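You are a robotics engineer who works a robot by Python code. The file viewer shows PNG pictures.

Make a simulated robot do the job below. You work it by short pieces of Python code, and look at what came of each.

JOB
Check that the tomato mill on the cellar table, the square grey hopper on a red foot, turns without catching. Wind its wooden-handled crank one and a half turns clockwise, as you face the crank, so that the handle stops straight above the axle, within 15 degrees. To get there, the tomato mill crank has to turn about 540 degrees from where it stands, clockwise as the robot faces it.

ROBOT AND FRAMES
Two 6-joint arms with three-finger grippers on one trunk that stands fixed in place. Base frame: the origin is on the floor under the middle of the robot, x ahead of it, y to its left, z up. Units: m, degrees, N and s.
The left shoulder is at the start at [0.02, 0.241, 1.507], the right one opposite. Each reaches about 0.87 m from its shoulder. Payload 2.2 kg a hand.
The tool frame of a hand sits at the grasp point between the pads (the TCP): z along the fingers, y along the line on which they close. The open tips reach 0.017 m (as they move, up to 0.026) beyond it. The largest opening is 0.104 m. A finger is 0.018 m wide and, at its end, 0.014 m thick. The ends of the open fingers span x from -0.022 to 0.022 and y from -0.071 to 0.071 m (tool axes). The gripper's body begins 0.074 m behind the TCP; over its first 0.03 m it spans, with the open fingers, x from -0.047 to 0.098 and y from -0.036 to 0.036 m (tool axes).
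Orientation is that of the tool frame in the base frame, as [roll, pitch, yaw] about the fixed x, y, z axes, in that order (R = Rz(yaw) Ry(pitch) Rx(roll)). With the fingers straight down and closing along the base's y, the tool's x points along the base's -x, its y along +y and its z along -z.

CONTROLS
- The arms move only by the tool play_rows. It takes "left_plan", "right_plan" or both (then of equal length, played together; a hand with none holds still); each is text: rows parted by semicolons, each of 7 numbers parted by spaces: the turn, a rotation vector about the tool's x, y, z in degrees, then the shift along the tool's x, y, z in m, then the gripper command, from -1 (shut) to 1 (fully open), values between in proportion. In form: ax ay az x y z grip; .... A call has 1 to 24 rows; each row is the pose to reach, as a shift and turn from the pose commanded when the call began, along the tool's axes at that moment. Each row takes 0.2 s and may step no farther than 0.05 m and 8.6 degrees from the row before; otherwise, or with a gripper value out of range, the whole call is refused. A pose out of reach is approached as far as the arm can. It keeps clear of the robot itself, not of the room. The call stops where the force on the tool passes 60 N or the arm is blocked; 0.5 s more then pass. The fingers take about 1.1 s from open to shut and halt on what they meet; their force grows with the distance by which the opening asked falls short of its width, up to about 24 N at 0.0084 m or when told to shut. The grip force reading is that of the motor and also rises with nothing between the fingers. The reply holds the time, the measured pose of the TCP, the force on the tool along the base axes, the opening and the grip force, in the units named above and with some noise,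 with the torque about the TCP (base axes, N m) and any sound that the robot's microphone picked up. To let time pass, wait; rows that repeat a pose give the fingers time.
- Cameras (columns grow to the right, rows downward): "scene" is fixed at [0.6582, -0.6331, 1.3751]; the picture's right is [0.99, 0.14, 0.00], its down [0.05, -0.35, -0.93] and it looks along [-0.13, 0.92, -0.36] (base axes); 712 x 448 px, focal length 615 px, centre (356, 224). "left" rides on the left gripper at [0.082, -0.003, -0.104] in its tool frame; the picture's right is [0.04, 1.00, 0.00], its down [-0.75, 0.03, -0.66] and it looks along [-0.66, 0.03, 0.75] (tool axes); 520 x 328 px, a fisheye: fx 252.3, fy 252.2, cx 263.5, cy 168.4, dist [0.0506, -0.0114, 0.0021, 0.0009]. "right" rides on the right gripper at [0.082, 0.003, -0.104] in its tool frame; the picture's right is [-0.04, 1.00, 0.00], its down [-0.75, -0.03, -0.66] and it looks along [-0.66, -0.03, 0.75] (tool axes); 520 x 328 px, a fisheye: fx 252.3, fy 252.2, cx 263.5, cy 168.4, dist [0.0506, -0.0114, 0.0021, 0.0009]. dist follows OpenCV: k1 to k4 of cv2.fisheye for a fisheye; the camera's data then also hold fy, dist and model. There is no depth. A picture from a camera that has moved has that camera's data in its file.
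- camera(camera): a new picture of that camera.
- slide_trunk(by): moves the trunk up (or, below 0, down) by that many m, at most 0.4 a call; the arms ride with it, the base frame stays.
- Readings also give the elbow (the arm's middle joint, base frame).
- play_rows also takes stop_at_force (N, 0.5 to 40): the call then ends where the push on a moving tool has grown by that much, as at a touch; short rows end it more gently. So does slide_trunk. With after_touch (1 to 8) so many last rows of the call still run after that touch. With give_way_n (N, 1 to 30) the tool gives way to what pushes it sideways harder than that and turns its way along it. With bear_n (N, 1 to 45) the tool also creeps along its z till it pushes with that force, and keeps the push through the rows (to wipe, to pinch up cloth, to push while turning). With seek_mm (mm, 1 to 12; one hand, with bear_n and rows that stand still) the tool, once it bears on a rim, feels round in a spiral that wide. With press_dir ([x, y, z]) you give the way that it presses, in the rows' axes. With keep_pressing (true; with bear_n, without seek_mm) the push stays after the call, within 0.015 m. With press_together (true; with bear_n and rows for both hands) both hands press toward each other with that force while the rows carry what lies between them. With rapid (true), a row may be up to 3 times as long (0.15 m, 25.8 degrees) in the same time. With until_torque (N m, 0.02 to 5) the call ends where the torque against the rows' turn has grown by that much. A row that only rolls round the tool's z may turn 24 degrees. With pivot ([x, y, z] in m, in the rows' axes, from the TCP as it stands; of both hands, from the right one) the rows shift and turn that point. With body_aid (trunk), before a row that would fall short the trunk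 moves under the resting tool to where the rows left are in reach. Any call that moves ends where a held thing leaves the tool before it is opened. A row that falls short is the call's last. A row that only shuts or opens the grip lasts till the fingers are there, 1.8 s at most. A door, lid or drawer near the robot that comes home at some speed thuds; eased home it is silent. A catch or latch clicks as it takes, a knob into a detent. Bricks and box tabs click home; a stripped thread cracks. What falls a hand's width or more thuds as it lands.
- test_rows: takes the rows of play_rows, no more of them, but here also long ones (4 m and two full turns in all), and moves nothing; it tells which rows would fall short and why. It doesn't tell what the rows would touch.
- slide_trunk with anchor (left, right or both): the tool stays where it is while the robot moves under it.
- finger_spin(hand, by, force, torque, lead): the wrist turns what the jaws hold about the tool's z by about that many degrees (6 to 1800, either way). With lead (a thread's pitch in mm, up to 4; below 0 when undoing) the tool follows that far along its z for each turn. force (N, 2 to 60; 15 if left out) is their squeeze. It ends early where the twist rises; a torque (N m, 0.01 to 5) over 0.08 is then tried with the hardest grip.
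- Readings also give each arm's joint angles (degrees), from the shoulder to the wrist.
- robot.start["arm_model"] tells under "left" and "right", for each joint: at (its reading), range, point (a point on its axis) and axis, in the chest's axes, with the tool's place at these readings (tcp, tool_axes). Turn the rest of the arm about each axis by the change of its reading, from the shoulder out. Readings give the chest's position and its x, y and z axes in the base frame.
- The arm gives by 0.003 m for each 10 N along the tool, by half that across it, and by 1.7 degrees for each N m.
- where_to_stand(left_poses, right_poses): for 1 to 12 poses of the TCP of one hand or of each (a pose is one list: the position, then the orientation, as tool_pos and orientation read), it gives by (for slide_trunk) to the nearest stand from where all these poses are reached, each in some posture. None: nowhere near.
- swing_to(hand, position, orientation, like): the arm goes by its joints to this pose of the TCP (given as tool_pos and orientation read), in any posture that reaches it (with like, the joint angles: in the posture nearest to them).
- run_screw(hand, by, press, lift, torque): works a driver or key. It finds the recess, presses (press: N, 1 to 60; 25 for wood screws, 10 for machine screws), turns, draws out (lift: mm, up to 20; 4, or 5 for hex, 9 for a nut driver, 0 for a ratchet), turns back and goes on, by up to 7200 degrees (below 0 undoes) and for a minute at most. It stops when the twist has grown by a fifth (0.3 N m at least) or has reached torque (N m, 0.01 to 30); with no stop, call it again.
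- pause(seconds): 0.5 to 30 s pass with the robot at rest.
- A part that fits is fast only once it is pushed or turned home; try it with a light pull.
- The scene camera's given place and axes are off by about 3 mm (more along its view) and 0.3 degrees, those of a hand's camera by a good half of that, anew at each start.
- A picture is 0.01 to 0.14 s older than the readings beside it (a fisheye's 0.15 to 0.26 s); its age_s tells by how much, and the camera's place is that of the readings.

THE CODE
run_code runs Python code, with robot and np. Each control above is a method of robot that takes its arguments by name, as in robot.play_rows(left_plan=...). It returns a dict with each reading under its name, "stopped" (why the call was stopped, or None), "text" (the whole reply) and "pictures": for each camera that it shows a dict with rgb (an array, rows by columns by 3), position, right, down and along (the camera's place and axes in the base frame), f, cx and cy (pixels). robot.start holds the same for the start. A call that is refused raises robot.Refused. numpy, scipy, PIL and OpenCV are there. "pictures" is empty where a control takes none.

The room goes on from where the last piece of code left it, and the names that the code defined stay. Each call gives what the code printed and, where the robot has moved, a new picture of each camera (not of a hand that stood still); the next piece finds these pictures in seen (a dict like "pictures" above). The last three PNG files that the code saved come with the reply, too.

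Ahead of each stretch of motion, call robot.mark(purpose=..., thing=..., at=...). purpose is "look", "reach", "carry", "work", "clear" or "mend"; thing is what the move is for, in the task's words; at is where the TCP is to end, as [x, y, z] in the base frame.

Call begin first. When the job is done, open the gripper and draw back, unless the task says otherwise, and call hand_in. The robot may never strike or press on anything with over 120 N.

Request:
begin()

```text
The code runs in /workdir/runs/start0.
time_s: 0.0
left_tool_pos: [0.4046, 0.4168, 1.107]
left_orientation: [180.0, -0.1, -179.9]
left_force: [0.9, 0.2, -0.5]
left_moment: [-0.02, -0.01, 0.0]
left_opening: 0.1041
left_finger_force: 0.1
left_joint angles: [9.8, 35.1, 0.0, 102.3, 37.0, -109.8, 7.5]
left_elbow: [0.1, 0.4365, 1.2361]
right_tool_pos: [0.5155, -0.2405, 1.1174]
right_orientation: [-179.9, 0.0, -180.0]
right_force: [0.0, -0.1, 0.5]
right_moment: [0.0, 0.02, 0.0]
right_opening: 0.104
right_finger_force: 0.1
right_joint angles: [29.4, 0.0, 0.0, 85.7, 0.0, -115.1, 0.0]
right_elbow: [0.2151, -0.2405, 1.2209]
trunk travel left (down, up): [-0.699, 0.043]
chest position: [0.0011, -0.0005, 1.5068]
chest axes: [[1.0, 0.0, -0.0008], [0.0, 1.0, -0.0001], [0.0008, 0.0001, 1.0]]
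at 0 s; pictures: scene, right, left
```

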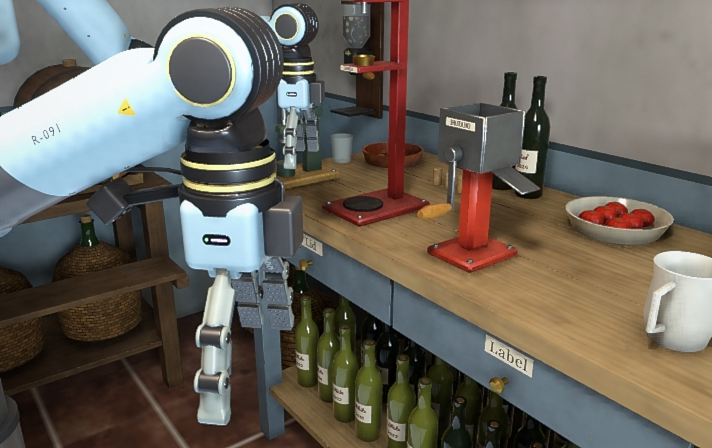

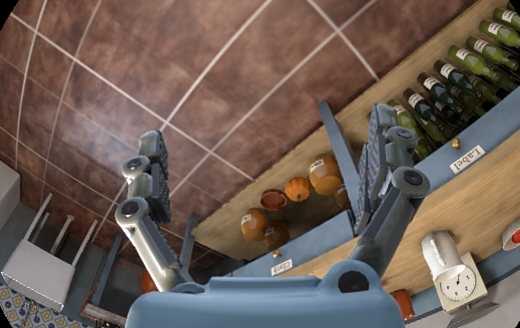

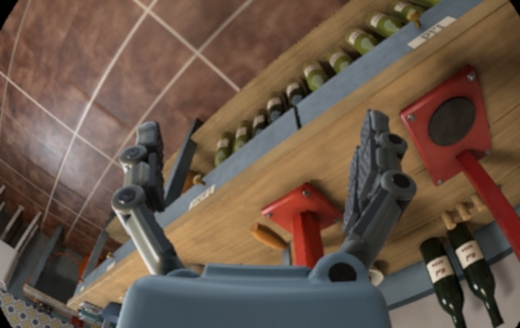

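```python
from PIL import Image
import json
S=robot.start
print(S.keys())
print(S['text'])
print(S['arm_model'])
for k,p in S['pictures'].items():
    print(k,{a:b for a,b in p.items() if a!='rgb'})
im=Image.fromarray(S['pictures']['scene']['rgb'])
im.crop((400,85,560,285)).resize((960,1200),Image.BICUBIC).save('a.png')
im=Image.fromarray(S['pictures']['left']['rgb'])
im.crop((220,160,380,290)).resize((1120,910),Image.BICUBIC).save('b.png')
```

```text
dict_keys(['stopped', 'text', 'time_s', 'left_tool_pos', 'left_orientation', 'left_force', 'left_moment', 'left_opening', 'left_finger_force', 'left_joint angles', 'left_elbow', 'right_tool_pos', 'right_orientation', 'right_force', 'right_moment', 'right_opening', 'right_finger_force', 'right_joint angles', 'right_elbow', 'trunk travel left (down, up)', 'chest position', 'chest axes', 'pictures', 'arm_model'])
time_s: 0.0
left_tool_pos: [0.4046, 0.4168, 1.107]
left_orientation: [180.0, -0.1, -179.9]
left_force: [0.9, 0.2, -0.5]
left_moment: [-0.02, -0.01, 0.0]
left_opening: 0.1041
left_finger_force: 0.1
left_joint angles: [9.8, 35.1, 0.0, 102.3, 37.0, -109.8, 7.5]
left_elbow: [0.1, 0.4365, 1.2361]
right_tool_pos: [0.5155, -0.2405, 1.1174]
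right_orientation: [-179.9, 0.0, -180.0]
right_force: [0.0, -0.1, 0.5]
right_moment: [0.0, 0.02, 0.0]
right_opening: 0.104
right_finger_force: 0.1
right_joint angles: [29.4, 0.0, 0.0, 85.7, 0.0, -115.1, 0.0]
right_elbow: [0.2151, -0.2405, 1.2209]
trunk travel left (down, up): [-0.699, 0.043]
chest position: [0.0011, -0.0005, 1.5068]
chest axes: [[1.0, 0.0, -0.0008], [0.0, 1.0, -0.0001], [0.0008, 0.0001, 1.0]]
{'left': {'at': [9.8, 35.09, 0.0, 102.33, 37.01, -109.76, 7.49], 'range': [[-66.0, 170.0], [-23.0, 147.0], [0.0, 0.0], [2.0, 144.0], [-164.0, 164.0], [-115.0, 115.0], [-172.0, 172.0]], 'point': [[0.0195, 0.17, 0.0003], [0.0195, 0.241, 0.0003], [0.0338, 0.3002, -0.0827], [0.0974, 0.4383, -0.2712], [0.2025, 0.443, -0.2597], [0.4034, 0.4165, -0.1867], [0.4035, 0.4165, -0.2417]], 'axis': [[0.0, -1.0, -0.0001], [0.9853, 0.0, 0.1706], [0.0, 0.0, 0.0], [0.0981, -0.8182, -0.5665], [-0.9328, 0.1228, -0.3389], [-0.1304, -0.9915, -0.0002], [-0.0009, -0.0001, 1.0]], 'slides': [False, False, False, False, False, False, False], 'tcp': [0.4036, 0.4165, -0.3989], 'tool_axes': [[-1.0, 0.0, -0.0009], [0.0, 1.0, 0.0001], [0.0009, 0.0001, -1.0]]}, 'right': {'at': [29.41, 0.0, 0.0, 85.69, 0.0, -115.06, 0.0], 'range': [[-66.0, 170.0], [-23.0, 147.0], [0.0, 0.0], [2.0, 144.0], [-164.0, 164.0], [-115.0, 115.0], [-172.0, 172.0]], 'point': [[0.0195, -0.1704, 0.0002], [0.0195, -0.2414, 0.0002], [0.0701, -0.2414, -0.0895], [0.2146, -0.2413, -0.2837], [0.3193, -0.2413, -0.2683], [0.5144, -0.2413, -0.1768], [0.5144, -0.2413, -0.2318]], 'axis': [[0.0, -1.0, -0.0001], [-0.871, 0.0001, -0.4914], [0.0, 0.0, 0.0], [0.0, -1.0, -0.0001], [0.9054, -0.0001, 0.4245], [0.0, -1.0, -0.0001], [0.0009, 0.0001, -1.0]], 'slides': [False, False, False, False, False, False, False], 'tcp': [0.5146, -0.2413, -0.389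], 'tool_axes': [[-1.0, 0.0, -0.0009], [0.0, 1.0, 0.0001], [0.0009, 0.0001, -1.0]]}}
scene {'position': array([ 0.6582, -0.6331,  1.3751]), 'right': array([0.9896, 0.1438, 0.    ]), 'down': array([ 0.0514, -0.3535, -0.934 ]), 'along': array([-0.1343,  0.9243, -0.3572]), 'f': 615.4, 'cx': 356.0, 'cy': 224.0, 'age_s': 0.116}
right {'position': array([ 0.4354, -0.2391,  1.2226]), 'right': array([3.950e-02, 9.992e-01, 2.000e-04]), 'down': array([ 0.7541, -0.0299,  0.6561]), 'along': array([ 0.6556, -0.0257, -0.7547]), 'f': 252.3, 'cx': 263.5, 'cy': 168.4, 'fy': 252.2, 'dist': array([ 0.0506, -0.0114,  0.0021,  0.0009]), 'model': 'fisheye', 'age_s': 0.167}
left {'position': array([0.3229, 0.414 , 1.2098]), 'right': array([-3.990e-02,  9.992e-01,  4.000e-04]), 'down': array([0.7537, 0.0299, 0.6566]), 'along': array([ 0.656 ,  0.0265, -0.7543]), 'f': 252.3, 'cx': 263.5, 'cy': 168.4, 'fy': 252.2, 'dist': array([ 0.0506, -0.0114,  0.0021,  0.0009]), 'model': 'fisheye', 'age_s': 0.24}
at 0 s; pictures: a.png, b.png
```

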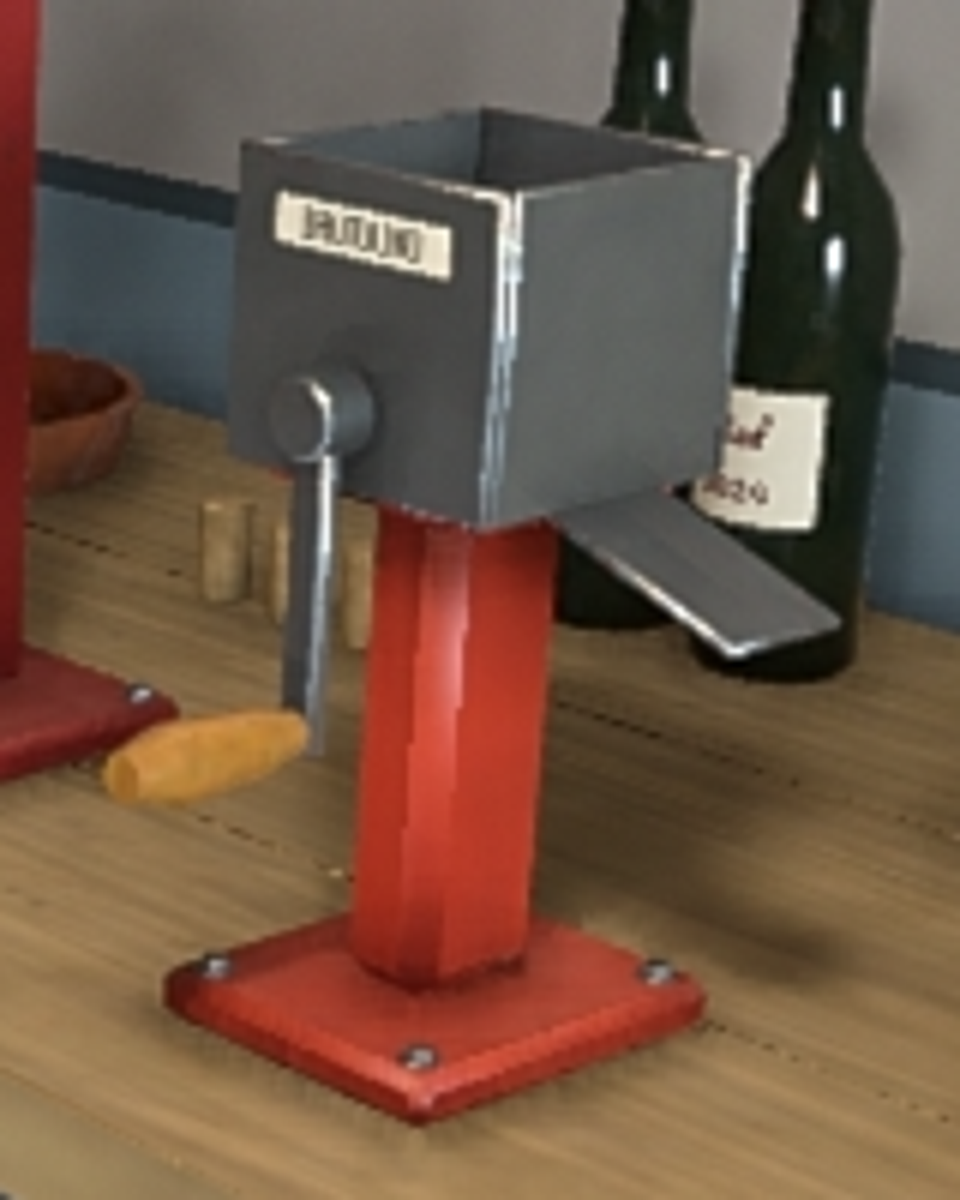

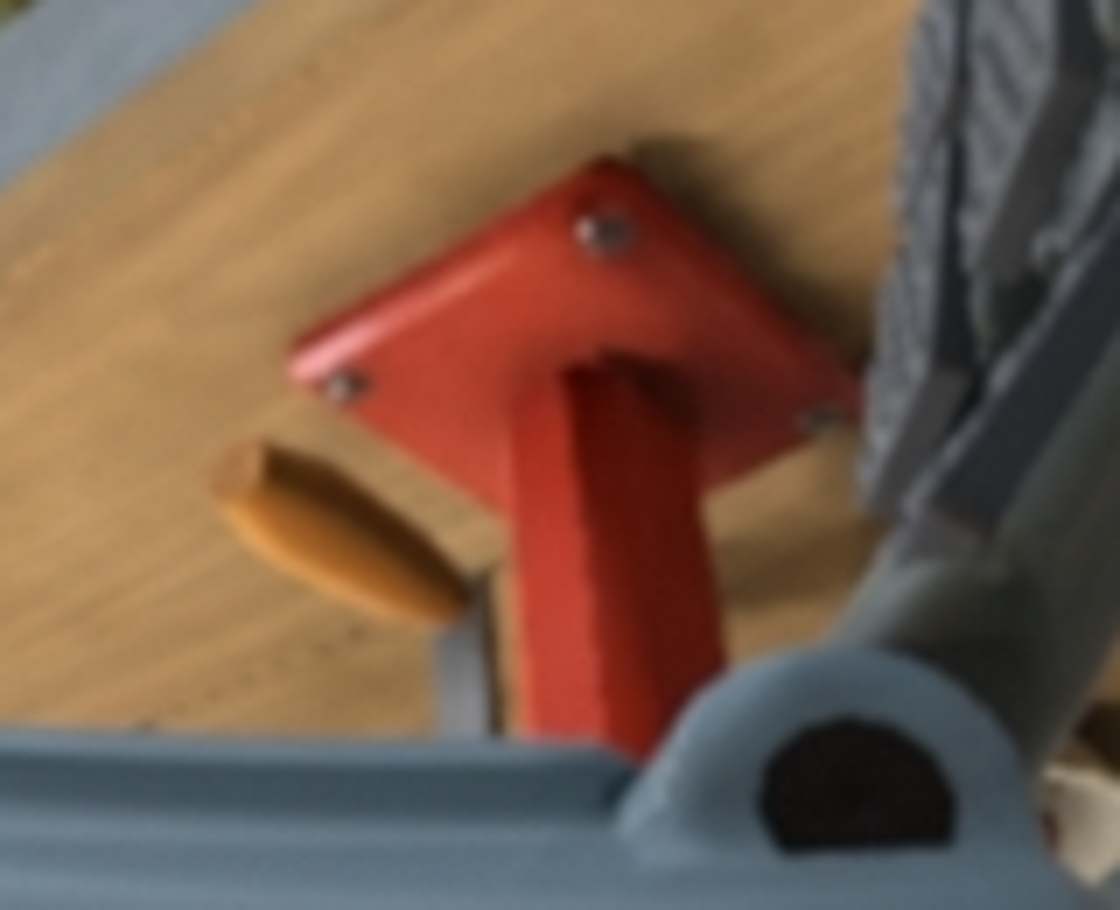

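```python
import cv2
from scipy.spatial.transform import Rotation as Ro
np.set_printoptions(precision=4,suppress=True)
def ray(p,u,v):
    if p.get('model')=='fisheye':
        K=np.array([[p['f'],0,p['cx']],[0,p['fy'],p['cy']],[0,0,1]])
        x,y=cv2.fisheye.undistortPoints(np.array([[[u,v]]],float),K,np.array(p['dist']))[0,0]
    else:
        x,y=(u-p['cx'])/p['f'],(v-p['cy'])/p['f']
    d=x*p['right']+y*p['down']+p['along']
    return np.array(p['position']),d/np.linalg.norm(d)
def proj(p,X):
    d=np.array(X)-p['position']; c=np.array([d@p['right'],d@p['down'],d@p['along']])
    if p.get('model')=='fisheye':
        r=np.hypot(c[0],c[1]); th=np.arctan2(r,c[2]); k=p['dist']
        td=th*(1+k[0]*th**2+k[1]*th**4+k[2]*th**6+k[3]*th**8)
        return np.array([p['cx']+p['f']*td*c[0]/r,p['cy']+p['fy']*td*c[1]/r])
    return np.array([p['cx']+p['f']*c[0]/c[2],p['cy']+p['f']*c[1]/c[2]])
def tri(*rs):
    A=sum(np.eye(3)-np.outer(d,d) for o,d in rs); b=sum((np.eye(3)-np.outer(d,d))@o for o,d in rs)
    X=np.linalg.solve(A,b)
    return X,[round(float(np.linalg.norm(np.cross(X-o,d))),4) for o,d in rs]
def onplane(r,p0,n):
    o,d=r; return o+d*((np.array(p0)-o)@n)/(d@n)
P0=S['pictures']
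sc=lambda u,v: ray(P0['scene'],400+u/6,85+v/6)
lf=lambda u,v: ray(P0['left'],220+u/7,160+v/7)
pts={}
for n,a,b in [('s1',(215,965),(603,230)),('s2',(420,1057),(343,385)),('tip',(122,778),(238,470)),('root',(305,733),(465,603))]:
    pts[n],e=tri(sc(*a),lf(*b)); print(n,pts[n],e)
z=(pts['s1'][2]+pts['s2'][2])/2
Z=np.array([0,0,1.])
for n,r in [('s1',sc(215,965)),('s2',sc(420,1057)),('s3',sc(655,970)),('l1',lf(603,230)),('l2',lf(343,385)),('l4',lf(820,420))]:
    print(n,onplane(r,[0,0,z],Z))
for n,r in [('tl',sc(243,143)),('tn',sc(512,197)),('tr',sc(748,157)),('tb',sc(485,108))]:
    print(n,onplane(r,[0,0,1.17],Z))
```

```text
s1 [0.6526 0.5054 0.8966] [0.001, 0.001]
s2 [0.7181 0.441  0.8967] [0.0005, 0.0005]
tip [0.623  0.4124 0.9952] [0.0003, 0.0003]
root [0.6773 0.4656 0.9935] [0.0005, 0.0005]
s1 [0.6532 0.5073 0.8967]
s2 [0.7185 0.4422 0.8967]
s3 [0.7974 0.524  0.8967]
l1 [0.6511 0.5049 0.8967]
l2 [0.7173 0.4408 0.8967]
l4 [0.7324 0.5849 0.8967]
tl [0.6492 0.5028 1.17  ]
tn [0.726  0.4292 1.17  ]
tr [0.7988 0.5013 1.17  ]
tb [0.7248 0.5758 1.17  ]
at 0 s; pictures: none, as the robot has not moved
```

```python
a=np.radians(45.2); n=np.array([np.cos(a),np.sin(a),0]); t=np.array([np.sin(a),-np.cos(a),0])  # t: right as facing
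C0=np.array([0.725,0.514,0])
def loc(X): return np.array([(X-C0)@n,(X-C0)@t,X[2]])
for k in pts: print(k,loc(pts[k]))
for nm,uv in [('hubface',(298,418)),('hubtop',(305,375)),('hubbot',(295,462)),('hubback',(345,408)),('tip',(122,778)),('root',(305,733)),('midtop',(210,718)),('midbot',(215,798)),('armend',(303,757))]:
    print(nm,loc(onplane(sc(*uv),C0,t)))
for nm,uv in [('tl',(243,143)),('tn',(512,197)),('bn',(490,528)),('bl',(230,457))]:
    for d in (-0.05,-0.055): print(nm,d,loc(onplane(sc(*uv),C0+d*n,n)))
ims=[robot.camera(camera='scene')['pictures']['scene']['rgb'].astype(float) for i in range(6)]
avg=np.mean(ims,0).astype(np.uint8)
Image.fromarray(avg).crop((410,135,480,225)).resize((980,1260),Image.BICUBIC).save('a.png')
Image.fromarray(avg).resize((1424,896),Image.BICUBIC).save('b.png')
```

```text
s1 [-0.0571 -0.0453  0.8966]
s2 [-0.0566  0.0466  0.8967]
tip [-0.1439 -0.0008  0.9952]
root [-0.068   0.0002  0.9935]
hubface [-0.0783  0.      1.0962]
hubtop [-0.0763  0.      1.109 ]
hubbot [-0.0785  0.      1.0826]
hubback [-0.0583  0.      1.0962]
tip [-0.1444  0.      0.9958]
root [-0.0674  0.      0.9938]
midtop [-0.1089  0.      1.0074]
midbot [-0.1051  0.      0.9806]
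armend [-0.0677  0.      0.9859]
tl -0.05 [-0.05   -0.0574  1.1671]
tl -0.055 [-0.055  -0.0524  1.1684]
tn -0.05 [-0.05    0.0522  1.1676]
tn -0.055 [-0.055   0.0566  1.1689]
bn -0.05 [-0.05    0.0533  1.0694]
bn -0.055 [-0.055   0.0577  1.0713]
bl -0.05 [-0.05   -0.0563  1.0674]
bl -0.055 [-0.055  -0.0513  1.0693]
at 0 s; pictures: a.png, b.png
```

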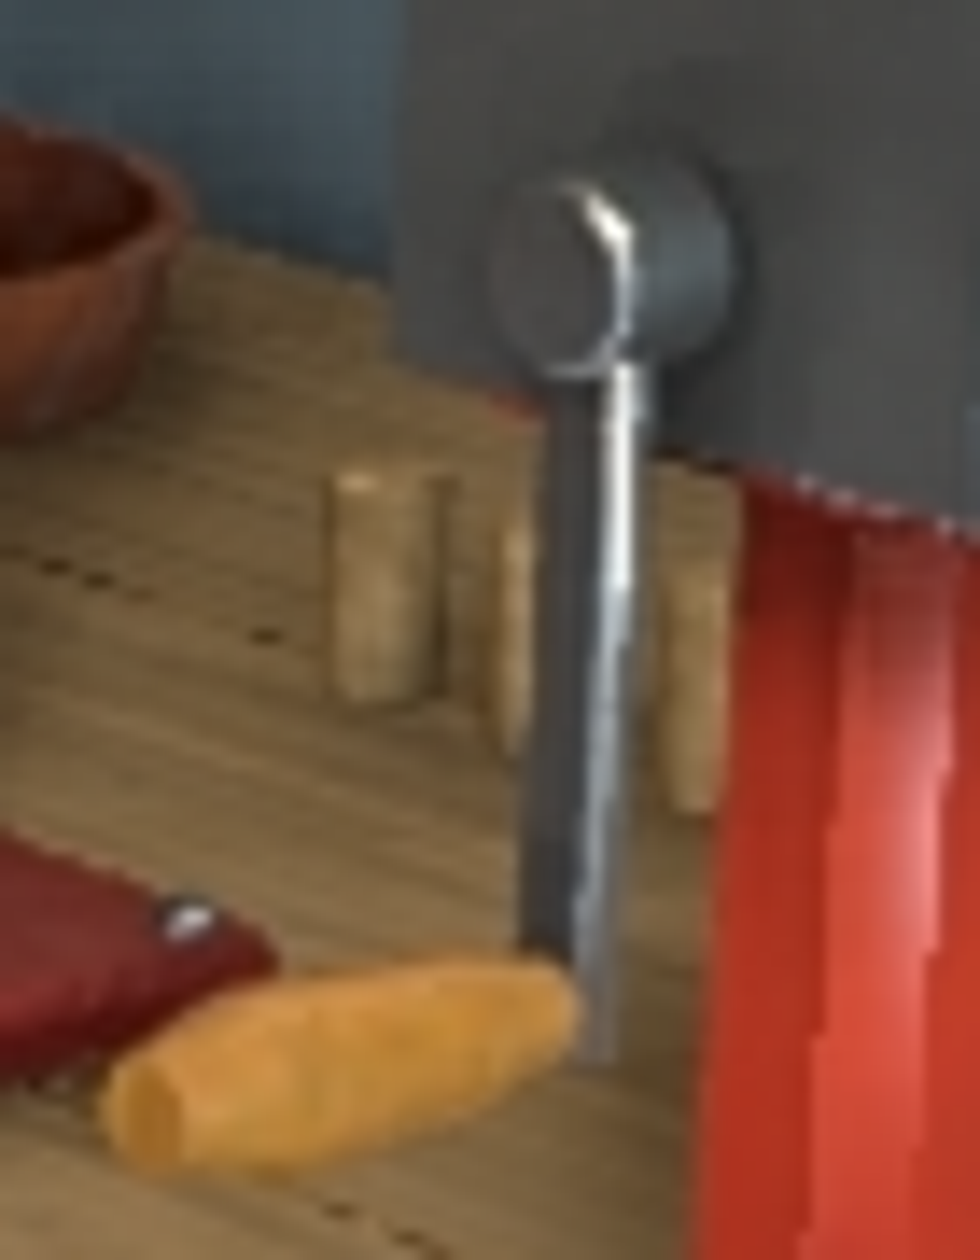

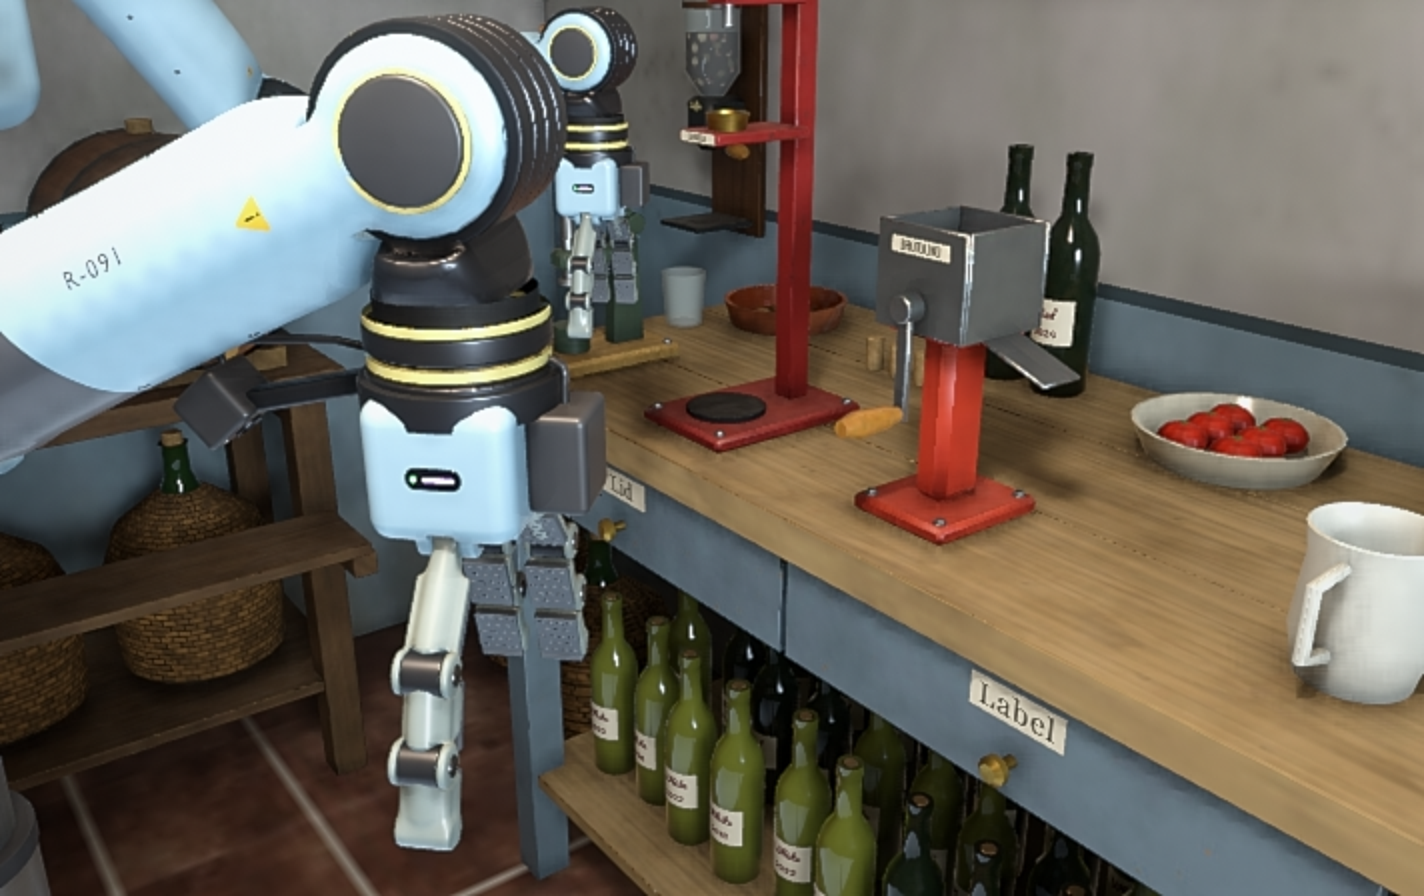

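```python
from scipy.optimize import least_squares
M=S['arm_model']['left']
def fk(q):
    R=np.eye(3); p=np.zeros(3); P=[]
    for i in range(7):
        ax=np.array(M['axis'][i],float); pt=np.array(M['point'][i])
        P.append(R@pt+p)
        if np.linalg.norm(ax)<.5: continue
        Ri=Ro.from_rotvec(ax/np.linalg.norm(ax)*np.radians(q[i]-M['at'][i])).as_matrix()
        p=p+R@(pt-Ri@pt); R=R@Ri
    return R@np.array(M['tcp'])+p, R@np.array(M['tool_axes']).T, P
idx=[0,1,3,4,5,6]
rng=np.array(M['range'])
def ik(X,Rt,q0,cz):
    def f(v):
        q=np.zeros(7); q[idx]=v
        p,R,_=fk(q)
        return np.r_[(p+[0.001,0,cz]-X)*5,Ro.from_matrix(R@Rt.T).as_rotvec()]
    r=least_squares(f,np.clip(np.array(q0)[idx],rng[idx,0]+.01,rng[idx,1]-.01),bounds=(rng[idx,0],rng[idx,1]))
    q=np.zeros(7); q[idx]=r.x
    return q,np.linalg.norm(r.fun)
def Rtool(phi,tilt=0):
    R=np.array([-Z,-t,n]).T
    return Ro.from_rotvec(t*np.radians(-tilt)).as_matrix()@R@Ro.from_euler('z',phi,degrees=True).as_matrix()
HZ=1.096; RAD=0.101
def circ(th,d=-0.112): # th clockwise from bottom, as facing
    th=np.radians(th); return C0+d*n+Z*(HZ-RAD*np.cos(th))-t*RAD*np.sin(th)
print(np.linalg.det(Rtool(0)),Rtool(0,20)[:,2])
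for tilt in (0,20):
  for dz in (0,-0.1,-0.15,-0.2,-0.3):
    q=np.array([20,0,0,70,90,-45,0.]); Q=[];E=[]
    for th in range(0,361,30):
        q,e=ik(circ(th),Rtool(0,tilt),q,1.507+dz); Q.append(q);E.append(e)
    Q=np.array(Q); print(tilt,dz,'err',round(max(E),3),'\n  ',Q.min(0).round(),Q.max(0).round(),Q[0].round())
for uv in [(700,540),(1000,685),(1400,880),(610,440)]:
    print(loc(onplane(ray(P0['scene'],uv[0]/2,uv[1]/2),[0,0,0.88],Z)))
for uv in [(716,448),(645,412),(858,403)]:
    print('press',loc(onplane(ray(P0['scene'],uv[0]/2,uv[1]/2),[0,0,0.89],Z)))
print(loc(np.array(S['left_tool_pos'])),proj(P0['scene'],P0['right']['position'])*2)
```

```text
1.0 [ 0.6621  0.6668 -0.342 ]
0 0 err 0.196 
   [ 12.  -2.   0.  11.  55.  41. -96.] [ 48.  13.   0.  78. 104.  52. -33.] [ 38.   4.   0.  11.  57.  49. -37.]
0 -0.1 err 0.0 
   [  10.   -3.    0.   34.   71.   42. -119.] [ 40.  17.   0.  93. 122.  49. -62.] [ 27.   4.   0.  46.  76.  45. -66.]
0 -0.15 err 0.0 
   [  11.   -3.    0.   51.   84.   42. -128.] [ 37.  19.   0.  99. 129.  54. -80.] [ 23.   5.   0.  61.  88.  43. -82.]
0 -0.2 err 0.0 
   [ 12.  -3.   0.  61. -86. -58.  44.] [ 38.  21.   0. 104. -45. -44.  86.] [ 22.   5.   0.  72. -81. -44.  84.]
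0 -0.3 err 0.0 
   [ 18.  -4.   0.  75. -72. -67.  31.] [ 45.  25.   0. 109. -35. -48.  63.] [ 25.   6.   0.  86. -64. -49.  61.]
20 0 err 0.043 
   [  12.   -2.    0.    2.   74.   37. -126.] [ 50.  17.   0.  87. 141.  56. -49.] [ 35.   5.   0.  26.  90.  38. -69.]
20 -0.1 err 0.0 
   [ 13.  -2.   0.  53. -64. -68.  41.] [ 39.  21.   0.  99. -29. -45.  75.] [ 25.   6.   0.  63. -58. -45.  72.]
20 -0.15 err 0.0 
   [ 15.  -2.   0.  62. -58. -74.  36.] [ 40.  23.   0. 103. -25. -50.  64.] [ 24.   6.   0.  73. -51. -50.  62.]
20 -0.2 err 0.0 
   [ 17.  -2.   0.  69. -53. -80.  31.] [ 44.  25.   0. 106. -23. -56.  55.] [ 25.   7.   0.  80. -45. -56.  54.]
20 -0.3 err 0.0 
   [ 25.  -2.   0.  76. -48. -89.  24.] [ 54.  27.   0. 109. -18. -66.  42.] [ 30.   8.   0.  91. -38. -67.  41.]
[-0.2379 -0.0868  0.88  ]
[-0.2093  0.2529  0.88  ]
[-0.1869  0.5365  0.88  ]
[-0.1611 -0.3647  0.88  ]
press [-0.0953 -0.2504  0.89  ]
press [-0.0905 -0.3974  0.89  ]
press [ 0.1359 -0.2689  0.89  ]
[-0.2947 -0.1589  1.107 ] [262.4894 425.2374]
at 0 s; pictures: none, as the robot has not moved
```

```python
from scipy.spatial.transform import Slerp
def pose(r): return np.array(r['left_tool_pos']),Ro.from_euler('xyz',r['left_orientation'],degrees=True).as_matrix()
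def rows(p0,R0,L):
    out=[]
    for p,R,g in L:
        rv=Ro.from_matrix(R0.T@R).as_rotvec(degrees=True); s=R0.T@(p-p0)
        out.append(' '.join(f'{x:.3f}' for x in rv)+' '+' '.join(f'{x:.5f}' for x in s)+f' {g:.3f}')
    return '; '.join(out)
RG=Rtool(90); print(RG)
eul=Ro.from_matrix(RG).as_euler('xyz',degrees=True)
print(robot.where_to_stand(left_poses=[list(circ(th))+list(eul) for th in range(0,360,45)])['text'])
PRE=circ(0,-0.19)
robot.mark(purpose='reach',thing='tomato mill crank handle',at=[float(x) for x in PRE])
r=robot.slide_trunk(by=-0.17); print(r['text'])
p0,R0=pose(r)
N=16
sl=Slerp([0,1],Ro.from_matrix([R0,RG]))
ss=np.cumsum([.5,.8]+[1]*(N-4)+[.8,.4]); ss/=ss[-1]
L=[(p0+(PRE-p0)*s,sl(s).as_matrix(),1+(0.2-1)*s) for s in ss]
plan=rows(p0,R0,L); print(plan)
print(robot.test_rows(left_plan=plan)['text'])
q=np.array(r['left_joint angles'])
for p,R,g in L:
    q,e=ik(p,R,q,r['chest position'][2]); print(q.round(),round(e,4),loc(p+R@[0.12,0,-0.13]))
```

```text
[[-0.7096 -0.      0.7046]
 [ 0.7046  0.      0.7096]
 [-0.      1.      0.    ]]
by: -0.4
time_s: 2.6
left_tool_pos: [0.4039, 0.4177, 0.937]
left_orientation: [180.0, -0.1, -179.9]
left_force: [1.0, -0.6, 0.2]
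left_moment: [-0.01, 0.04, 0.02]
left_opening: 0.1041
left_finger_force: 0.1
left_joint angles: [10.0, 35.6, 0.0, 103.0, 37.6, -109.7, 8.0]
left_elbow: [0.0964, 0.4413, 1.0647]
right_tool_pos: [0.5146, -0.2416, 0.9466]
right_orientation: [-179.9, 0.0, -180.0]
right_force: [0.5, 0.2, 0.2]
right_moment: [-0.05, 0.0, 0.01]
right_opening: 0.104
right_finger_force: 0.1
right_joint angles: [29.7, 0.0, 0.0, 86.3, 0.0, -115.2, 0.0]
right_elbow: [0.2139, -0.2401, 1.0499]
trunk travel left (down, up): [-0.529, 0.213]
chest position: [0.0043, 0.0003, 1.3366]
chest axes: [[0.9999, 0.0, -0.0137], [0.0, 1.0, 0.0], [0.0137, 0.0, 0.9999]]
-2.930 -1.213 1.208 -0.00645 -0.00134 -0.00201 0.972; -7.619 -3.154 3.140 -0.01677 -0.00348 -0.00523 0.928; -13.480 -5.580 5.556 -0.02967 -0.00616 -0.00925 0.873; -19.341 -8.006 7.972 -0.04257 -0.00884 -0.01327 0.818; -25.202 -10.432 10.388 -0.05547 -0.01152 -0.01730 0.763; -31.063 -12.858 12.803 -0.06837 -0.01420 -0.02132 0.708; -36.924 -15.284 15.219 -0.08127 -0.01688 -0.02534 0.652; -42.785 -17.709 17.635 -0.09417 -0.01956 -0.02936 0.597; -48.646 -20.135 20.051 -0.10707 -0.02224 -0.03339 0.542; -54.507 -22.561 22.466 -0.11997 -0.02491 -0.03741 0.487; -60.368 -24.987 24.882 -0.13287 -0.02759 -0.04143 0.432; -66.229 -27.413 27.298 -0.14577 -0.03027 -0.04545 0.377; -72.090 -29.839 29.713 -0.15867 -0.03295 -0.04948 0.321; -77.951 -32.265 32.129 -0.17157 -0.03563 -0.05350 0.266; -82.640 -34.206 34.062 -0.18189 -0.03777 -0.05672 0.222; -84.984 -35.176 35.028 -0.18705 -0.03885 -0.05833 0.200
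every row is in reach
[  10.   33.    0.  103.   32. -110.    5.] 0.0 [-0.3803 -0.2384  1.0665]
[  11.   30.    0.  104.   23. -111.    1.] 0.0 [-0.382  -0.2285  1.0649]
[  12.   25.    0.  105.   13. -110.   -4.] 0.0 [-0.3835 -0.2168  1.0621]
[  12.   20.    0.  106.    2. -108.  -10.] 0.0 [-0.3843 -0.2056  1.0583]
[  12.   16.    0.  106.   -8. -105.  -15.] 0.0 [-0.3842 -0.1952  1.0538]
[  12.   12.    0.  106.  -17. -100.  -20.] 0.0 [-0.3832 -0.1854  1.0486]
[ 12.   8.   0. 105. -25. -94. -23.] 0.0 [-0.3811 -0.1762  1.043 ]
[ 11.   5.   0. 104. -33. -88. -25.] 0.0 [-0.378  -0.1677  1.0369]
[ 11.   3.   0. 102. -40. -81. -26.] 0.0 [-0.3737 -0.1597  1.0306]
[ 10.   1.   0. 100. -46. -74. -26.] 0.0 [-0.3682 -0.1523  1.0242]
[ 10.  -1.   0.  97. -53. -67. -25.] 0.0 [-0.3615 -0.1453  1.0179]
[ 10.  -2.   0.  94. -60. -61. -23.] 0.0 [-0.3535 -0.1388  1.0117]
[ 10.  -2.   0.  90. -68. -55. -19.] 0.0 [-0.3443 -0.1326  1.0059]
[ 11.  -2.   0.  86. -76. -50. -13.] 0.0 [-0.334  -0.1268  1.0006]
[ 12.  -2.   0.  83. -84. -47.  -7.] 0.0 [-0.3248 -0.1222  0.9968]
[ 12.  -2.   0.  81. -89. -46.  -4.] 0.0 [-0.32  -0.12   0.995]
at 3 s; pictures: scene, right, left
```

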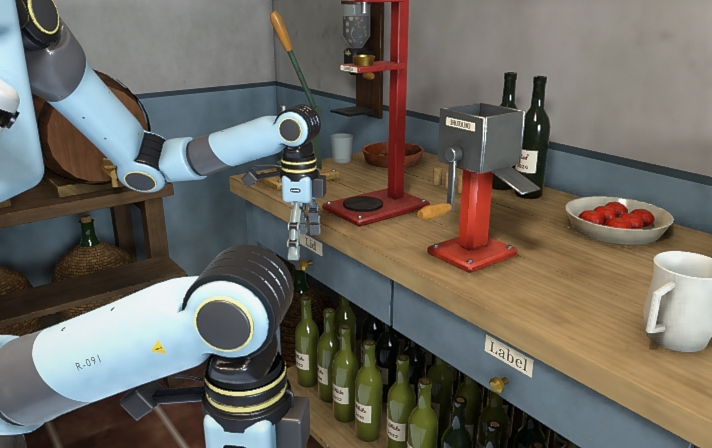

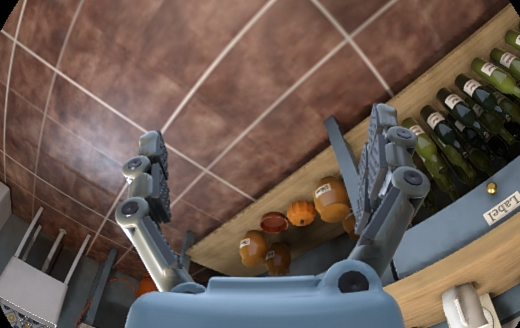

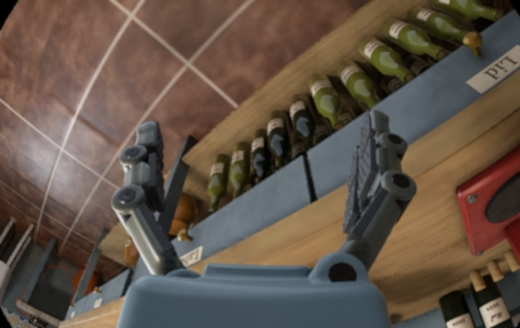

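```python
L2=[(PRE,RG,0.2)]+[(circ(th,-0.108),RG,0.2) for th in range(0,361,20)]
print(robot.test_rows(left_plan=rows(p0,R0,L2))['text'])
print(robot.where_to_stand(left_poses=[list(circ(th))+list(eul) for th in range(0,360,45)])['text'],eul)
for th in range(0,361,30):
    q,e=ik(circ(th,-0.108),RG,q,r['chest position'][2]); print(th,q.round(),round(e,4),fk(q)[2][3]+[0,0,1.337])
```

```text
every row is in reach
by: -0.2 [ 90.    0.  135.2]
0 [ 23.   5.   0.  65. -87. -43.   3.] 0.0 [0.1831 0.272  1.0356]
30 [ 17.  10.   0.  76. -77. -43.  -4.] 0.0 [0.1452 0.3032 1.0226]
60 [ 12.  16.   0.  87. -64. -45. -14.] 0.0 [0.1193 0.3359 1.0215]
90 [ 12.  20.   0.  96. -54. -50. -23.] 0.0 [0.1159 0.3589 1.0282]
120 [ 16.  20.   0. 100. -48. -54. -32.] 0.0 [0.1384 0.3572 1.0355]
150 [ 23.  15.   0.  99. -49. -55. -40.] 0.0 [0.1771 0.3271 1.0433]
180 [ 29.   7.   0.  92. -55. -54. -41.] 0.0 [0.2134 0.2846 1.0559]
210 [ 34.   1.   0.  82. -65. -51. -35.] 0.0 [0.237  0.2494 1.0702]
240 [ 37.  -2.   0.  71. -75. -48. -24.] 0.0 [0.2492 0.2296 1.0808]
270 [ 37.  -3.   0.  60. -85. -47. -11.] 0.0 [0.2522 0.2244 1.0838]
300 [ 36.  -2.   0.  55. -91. -46.  -0.] 0.0 [0.2437 0.2311 1.0759]
330 [ 30.   1.   0.  56. -92. -45.   5.] 0.0 [0.2197 0.2474 1.0569]
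360 [ 23.   5.   0.  65. -87. -43.   3.] 0.0 [0.1831 0.272  1.0356]
at 3 s; pictures: scene
```

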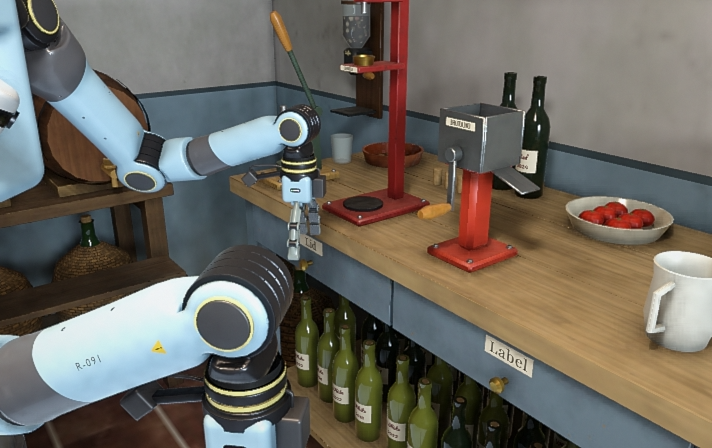

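```python
robot.mark(purpose='reach',thing='tomato mill crank handle',at=[float(x) for x in PRE])
r=robot.play_rows(left_plan=plan); print(r['text'])
print(loc(pose(r)[0]))
P1={k:robot.camera(camera=k)['pictures'][k] for k in('left','scene')}
Image.fromarray(P1['left']['rgb']).resize((1560,984),Image.BICUBIC).save('a.png')
Image.fromarray(P1['scene']['rgb']).crop((300,120,500,270)).resize((1200,900),Image.BICUBIC).save('b.png')
for nm,X in [('tip',circ(0,-0.144)),('root',circ(0,-0.07)),('hub',C0-0.078*n+HZ*Z)]: print(nm,proj(P1['left'],X)*3)
```

```text
time_s: 6.3
left_tool_pos: [0.5912, 0.3777, 0.9949]
left_orientation: [90.0, 0.3, 135.1]
left_force: [-0.2, 0.1, 0.8]
left_moment: [0.01, 0.0, -0.02]
left_opening: 0.0627
left_finger_force: 0.1
left_joint angles: [12.5, -1.9, 0.0, 81.7, -88.6, -45.5, -4.5]
left_elbow: [0.1215, 0.2306, 1.0046]
right_tool_pos: [0.5157, -0.2411, 0.945]
right_orientation: [-179.9, 0.0, -180.0]
right_force: [0.1, 0.5, 0.0]
right_moment: [0.0, 0.04, 0.01]
right_opening: 0.104
right_finger_force: 0.0
right_joint angles: [29.7, 0.0, 0.0, 86.3, 0.0, -115.2, 0.0]
right_elbow: [0.2139, -0.2401, 1.0499]
left joints allow a turn about the tool's z of: [160.0, -170.0]
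trunk travel left (down, up): [-0.529, 0.213]
chest position: [0.0047, 0.0002, 1.3365]
chest axes: [[0.9999, 0.0, -0.0139], [0.0, 1.0, 0.0], [0.0139, 0.0, 0.9999]]
[-0.191   0.0011  0.9949]
tip [790.6356 336.4783]
root [790.6028 222.8241]
hub [1109.8126  258.9802]
at 6 s; pictures: scene, left, a.png, b.png
```

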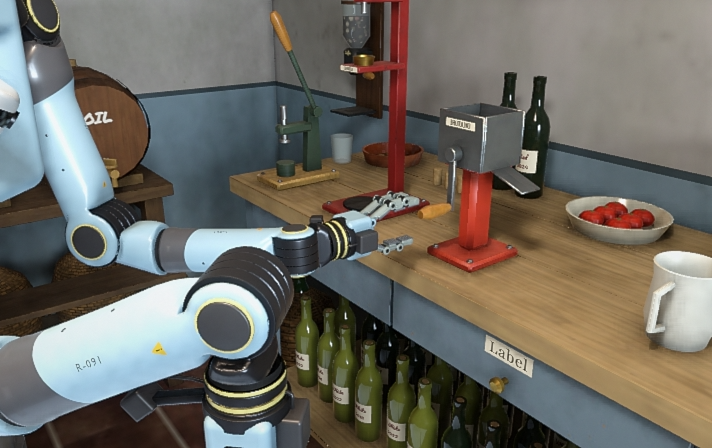

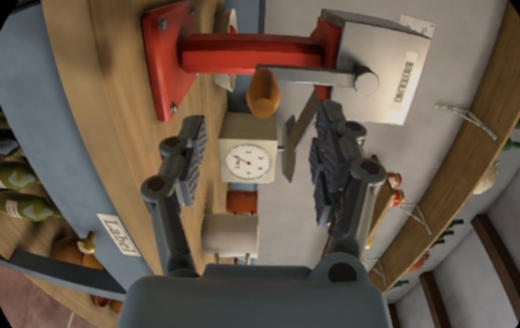

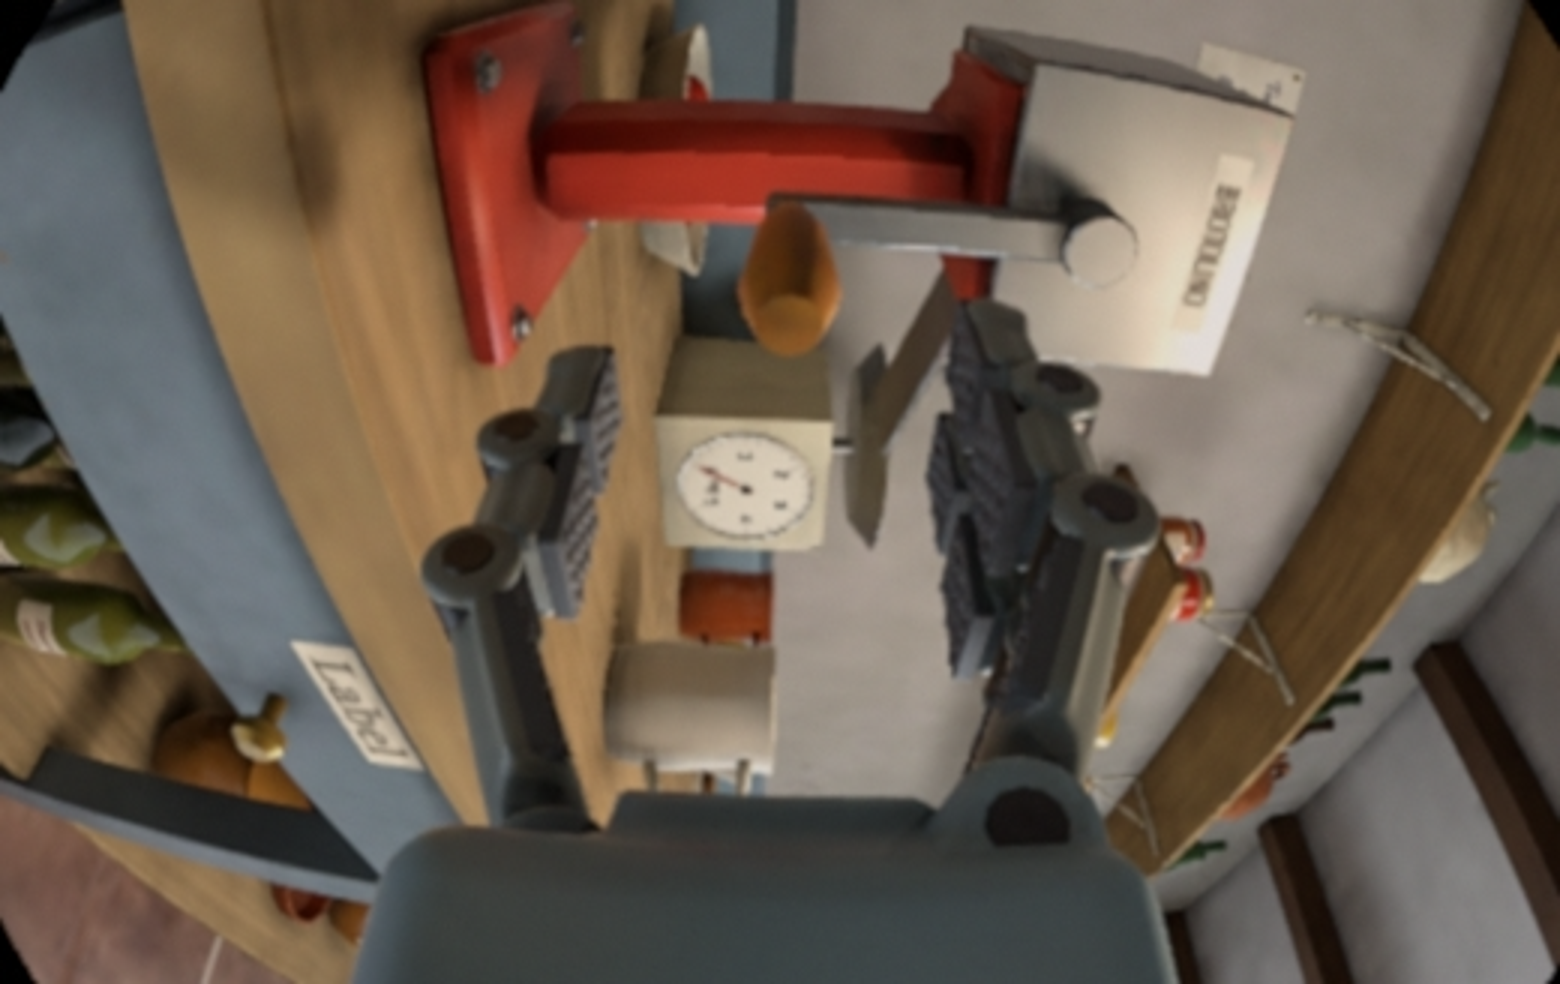

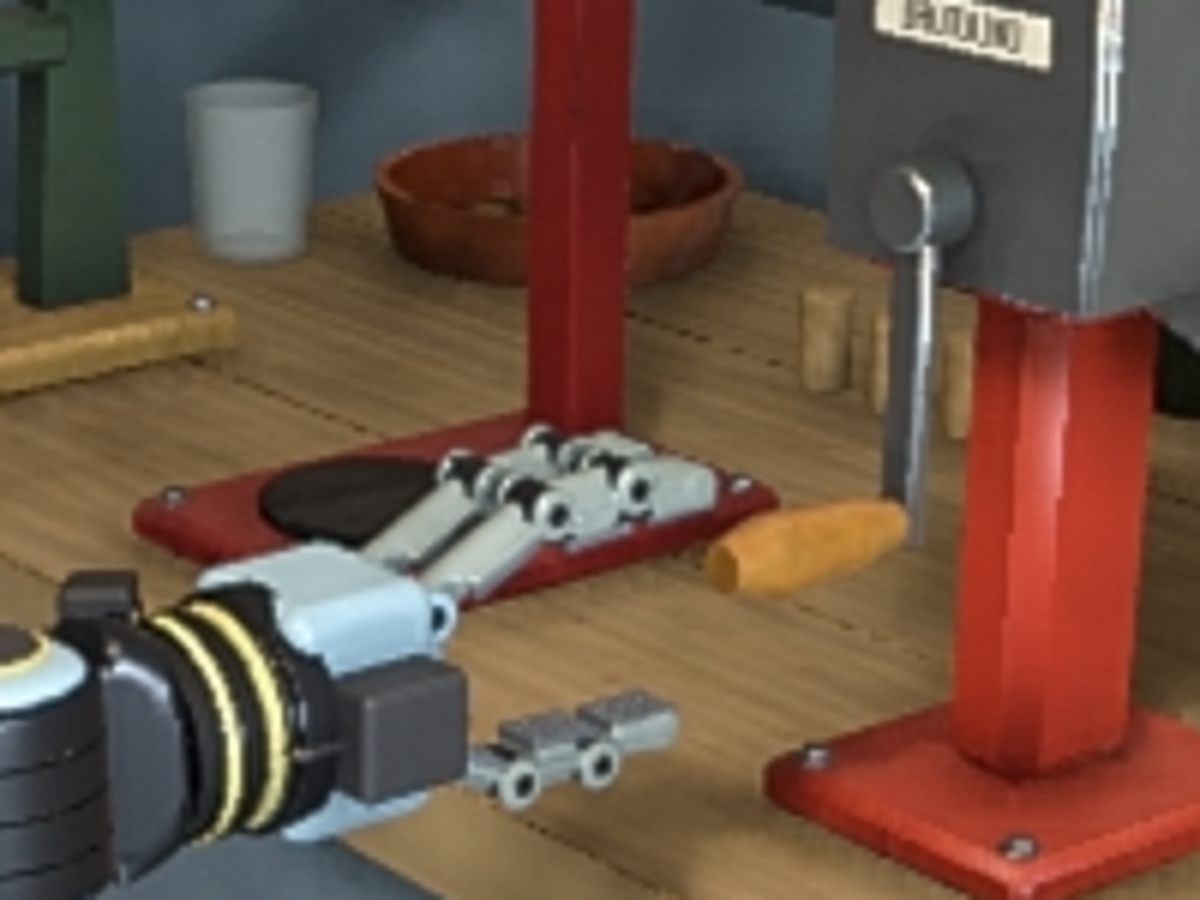

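```python
l1=lambda u,v: ray(P1['left'],u/3,v/3)
for nm,rs in [('tip',[sc(122,778),l1(790,324),lf(238,470)]),('tip2',[sc(122,778),l1(790,324)]),('root',[sc(300,733),l1(792,219)]),('hub',[sc(298,418),l1(1101,252)]),
  ('s1',[sc(215,965),l1(488,72),lf(603,230)]),('s2',[sc(420,1057),l1(521,326),lf(343,385)]),('tl',[sc(243,143),l1(1291,118)]),('tn',[sc(508,197),l1(1210,374)])]:
    X,e=tri(*rs); print(nm,loc(X),e)
for d in(-0.076,-0.078,-0.08): print('hub',loc(onplane(l1(1101,252),C0+d*n,n)))
for d in(-0.142,-0.144,-0.146): print('tip',loc(onplane(l1(790,324),C0+d*n,n)))
print(loc(onplane(l1(738,285),C0,t)),loc(onplane(l1(842,285),C0,t)))
```

```text
tip [-0.1434 -0.0016  0.9949] [0.0004, 0.0011, 0.0011]
tip2 [-0.1423 -0.0022  0.9947] [0.0, 0.0]
root [-0.0691 -0.0007  0.9947] [0.0007, 0.0007]
hub [-0.0758 -0.0016  1.0944] [0.0011, 0.0011]
s1 [-0.0572 -0.0457  0.8979] [0.001, 0.002, 0.0019]
s2 [-0.0564  0.0461  0.8976] [0.0007, 0.0017, 0.0013]
tl [-0.0514 -0.0544  1.1665] [0.0015, 0.0015]
tn [-0.0518  0.0526  1.1675] [0.0004, 0.0004]
hub [-0.076  -0.0012  1.0933]
hub [-0.078  -0.002   1.0924]
hub [-0.08   -0.0027  1.0915]
tip [-0.142  -0.0021  0.9948]
tip [-0.144  -0.0031  0.9947]
tip [-0.146  -0.0042  0.9947]
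[-0.1175 -0.      0.9817] [-0.1149 -0.      1.0082]
at 6 s; pictures: none, as the robot has not moved
```

```python
C0=C0-0.0015*t; HZ=1.0948; RAD=0.100; D=-0.109
G=circ(0,D)
p0,R0=pose(r); 
pc=PRE.copy()   # commanded
print(p0-pc)
ss=[.12,.34,.58,.8,.94,1]
L=[(pc+(G-pc)*s,RG,0.2-0.25*s) for s in ss]+[(G,RG,-0.7)]
robot.mark(purpose='reach',thing='tomato mill crank handle',at=[float(x) for x in G])
r=robot.play_rows(left_plan=rows(pc,RG,L)); print(r['text']); print(pose(r)[0]-G)
```

```text
[ 0.0001 -0.0015 -0.0001]
time_s: 9.2
left_tool_pos: [0.6478, 0.4369, 0.9966]
left_orientation: [89.5, 0.2, 135.4]
left_force: [1.0, 2.0, 2.6]
left_moment: [0.01, -0.05, 0.0]
left_opening: 0.0208
left_finger_force: 14.1
left_joint angles: [23.3, 5.1, 0.0, 66.1, -87.3, -43.3, 2.5]
left_elbow: [0.1832, 0.2727, 1.035]
right_tool_pos: [0.5157, -0.2408, 0.9451]
right_orientation: [-179.9, 0.0, -180.0]
right_force: [0.3, -0.1, -0.2]
right_moment: [-0.02, 0.0, -0.02]
right_opening: 0.104
right_finger_force: 0.0
right_joint angles: [29.7, 0.0, 0.0, 86.3, 0.0, -115.2, 0.0]
right_elbow: [0.2139, -0.2401, 1.0499]
left joints allow a turn about the tool's z of: [170.0, -170.0]
trunk travel left (down, up): [-0.529, 0.213]
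chest position: [0.0046, 0.0004, 1.3365]
chest axes: [[0.9999, 0.0001, -0.0139], [-0.0001, 1.0, -0.0001], [0.0139, 0.0001, 0.9999]]
[ 0.0007 -0.0008  0.0018]
at 9 s; pictures: scene, left
```

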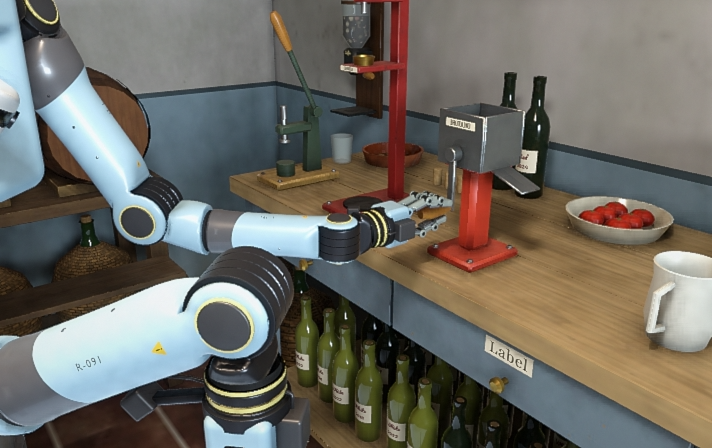

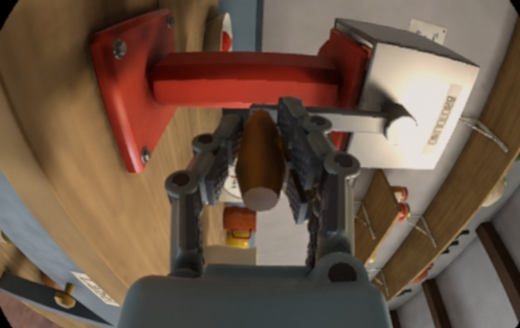

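```python
P2={k:robot.camera(camera=k)['pictures'][k] for k in('left','scene')}
Image.fromarray(P2['left']['rgb']).crop((150,60,430,260)).resize((1400,1000),Image.BICUBIC).save('a.png')
Image.fromarray(P2['scene']['rgb']).crop((370,135,490,255)).resize((1080,1080),Image.BICUBIC).save('b.png')
print((proj(P2['left'],C0-0.076*n+HZ*Z)-[150,60])*5,(proj(P2['left'],circ(0,-0.143))-[150,60])*5)
```

```text
[1275.1464  357.1538] [569.0654 719.8373]
at 9 s; pictures: a.png, b.png
```

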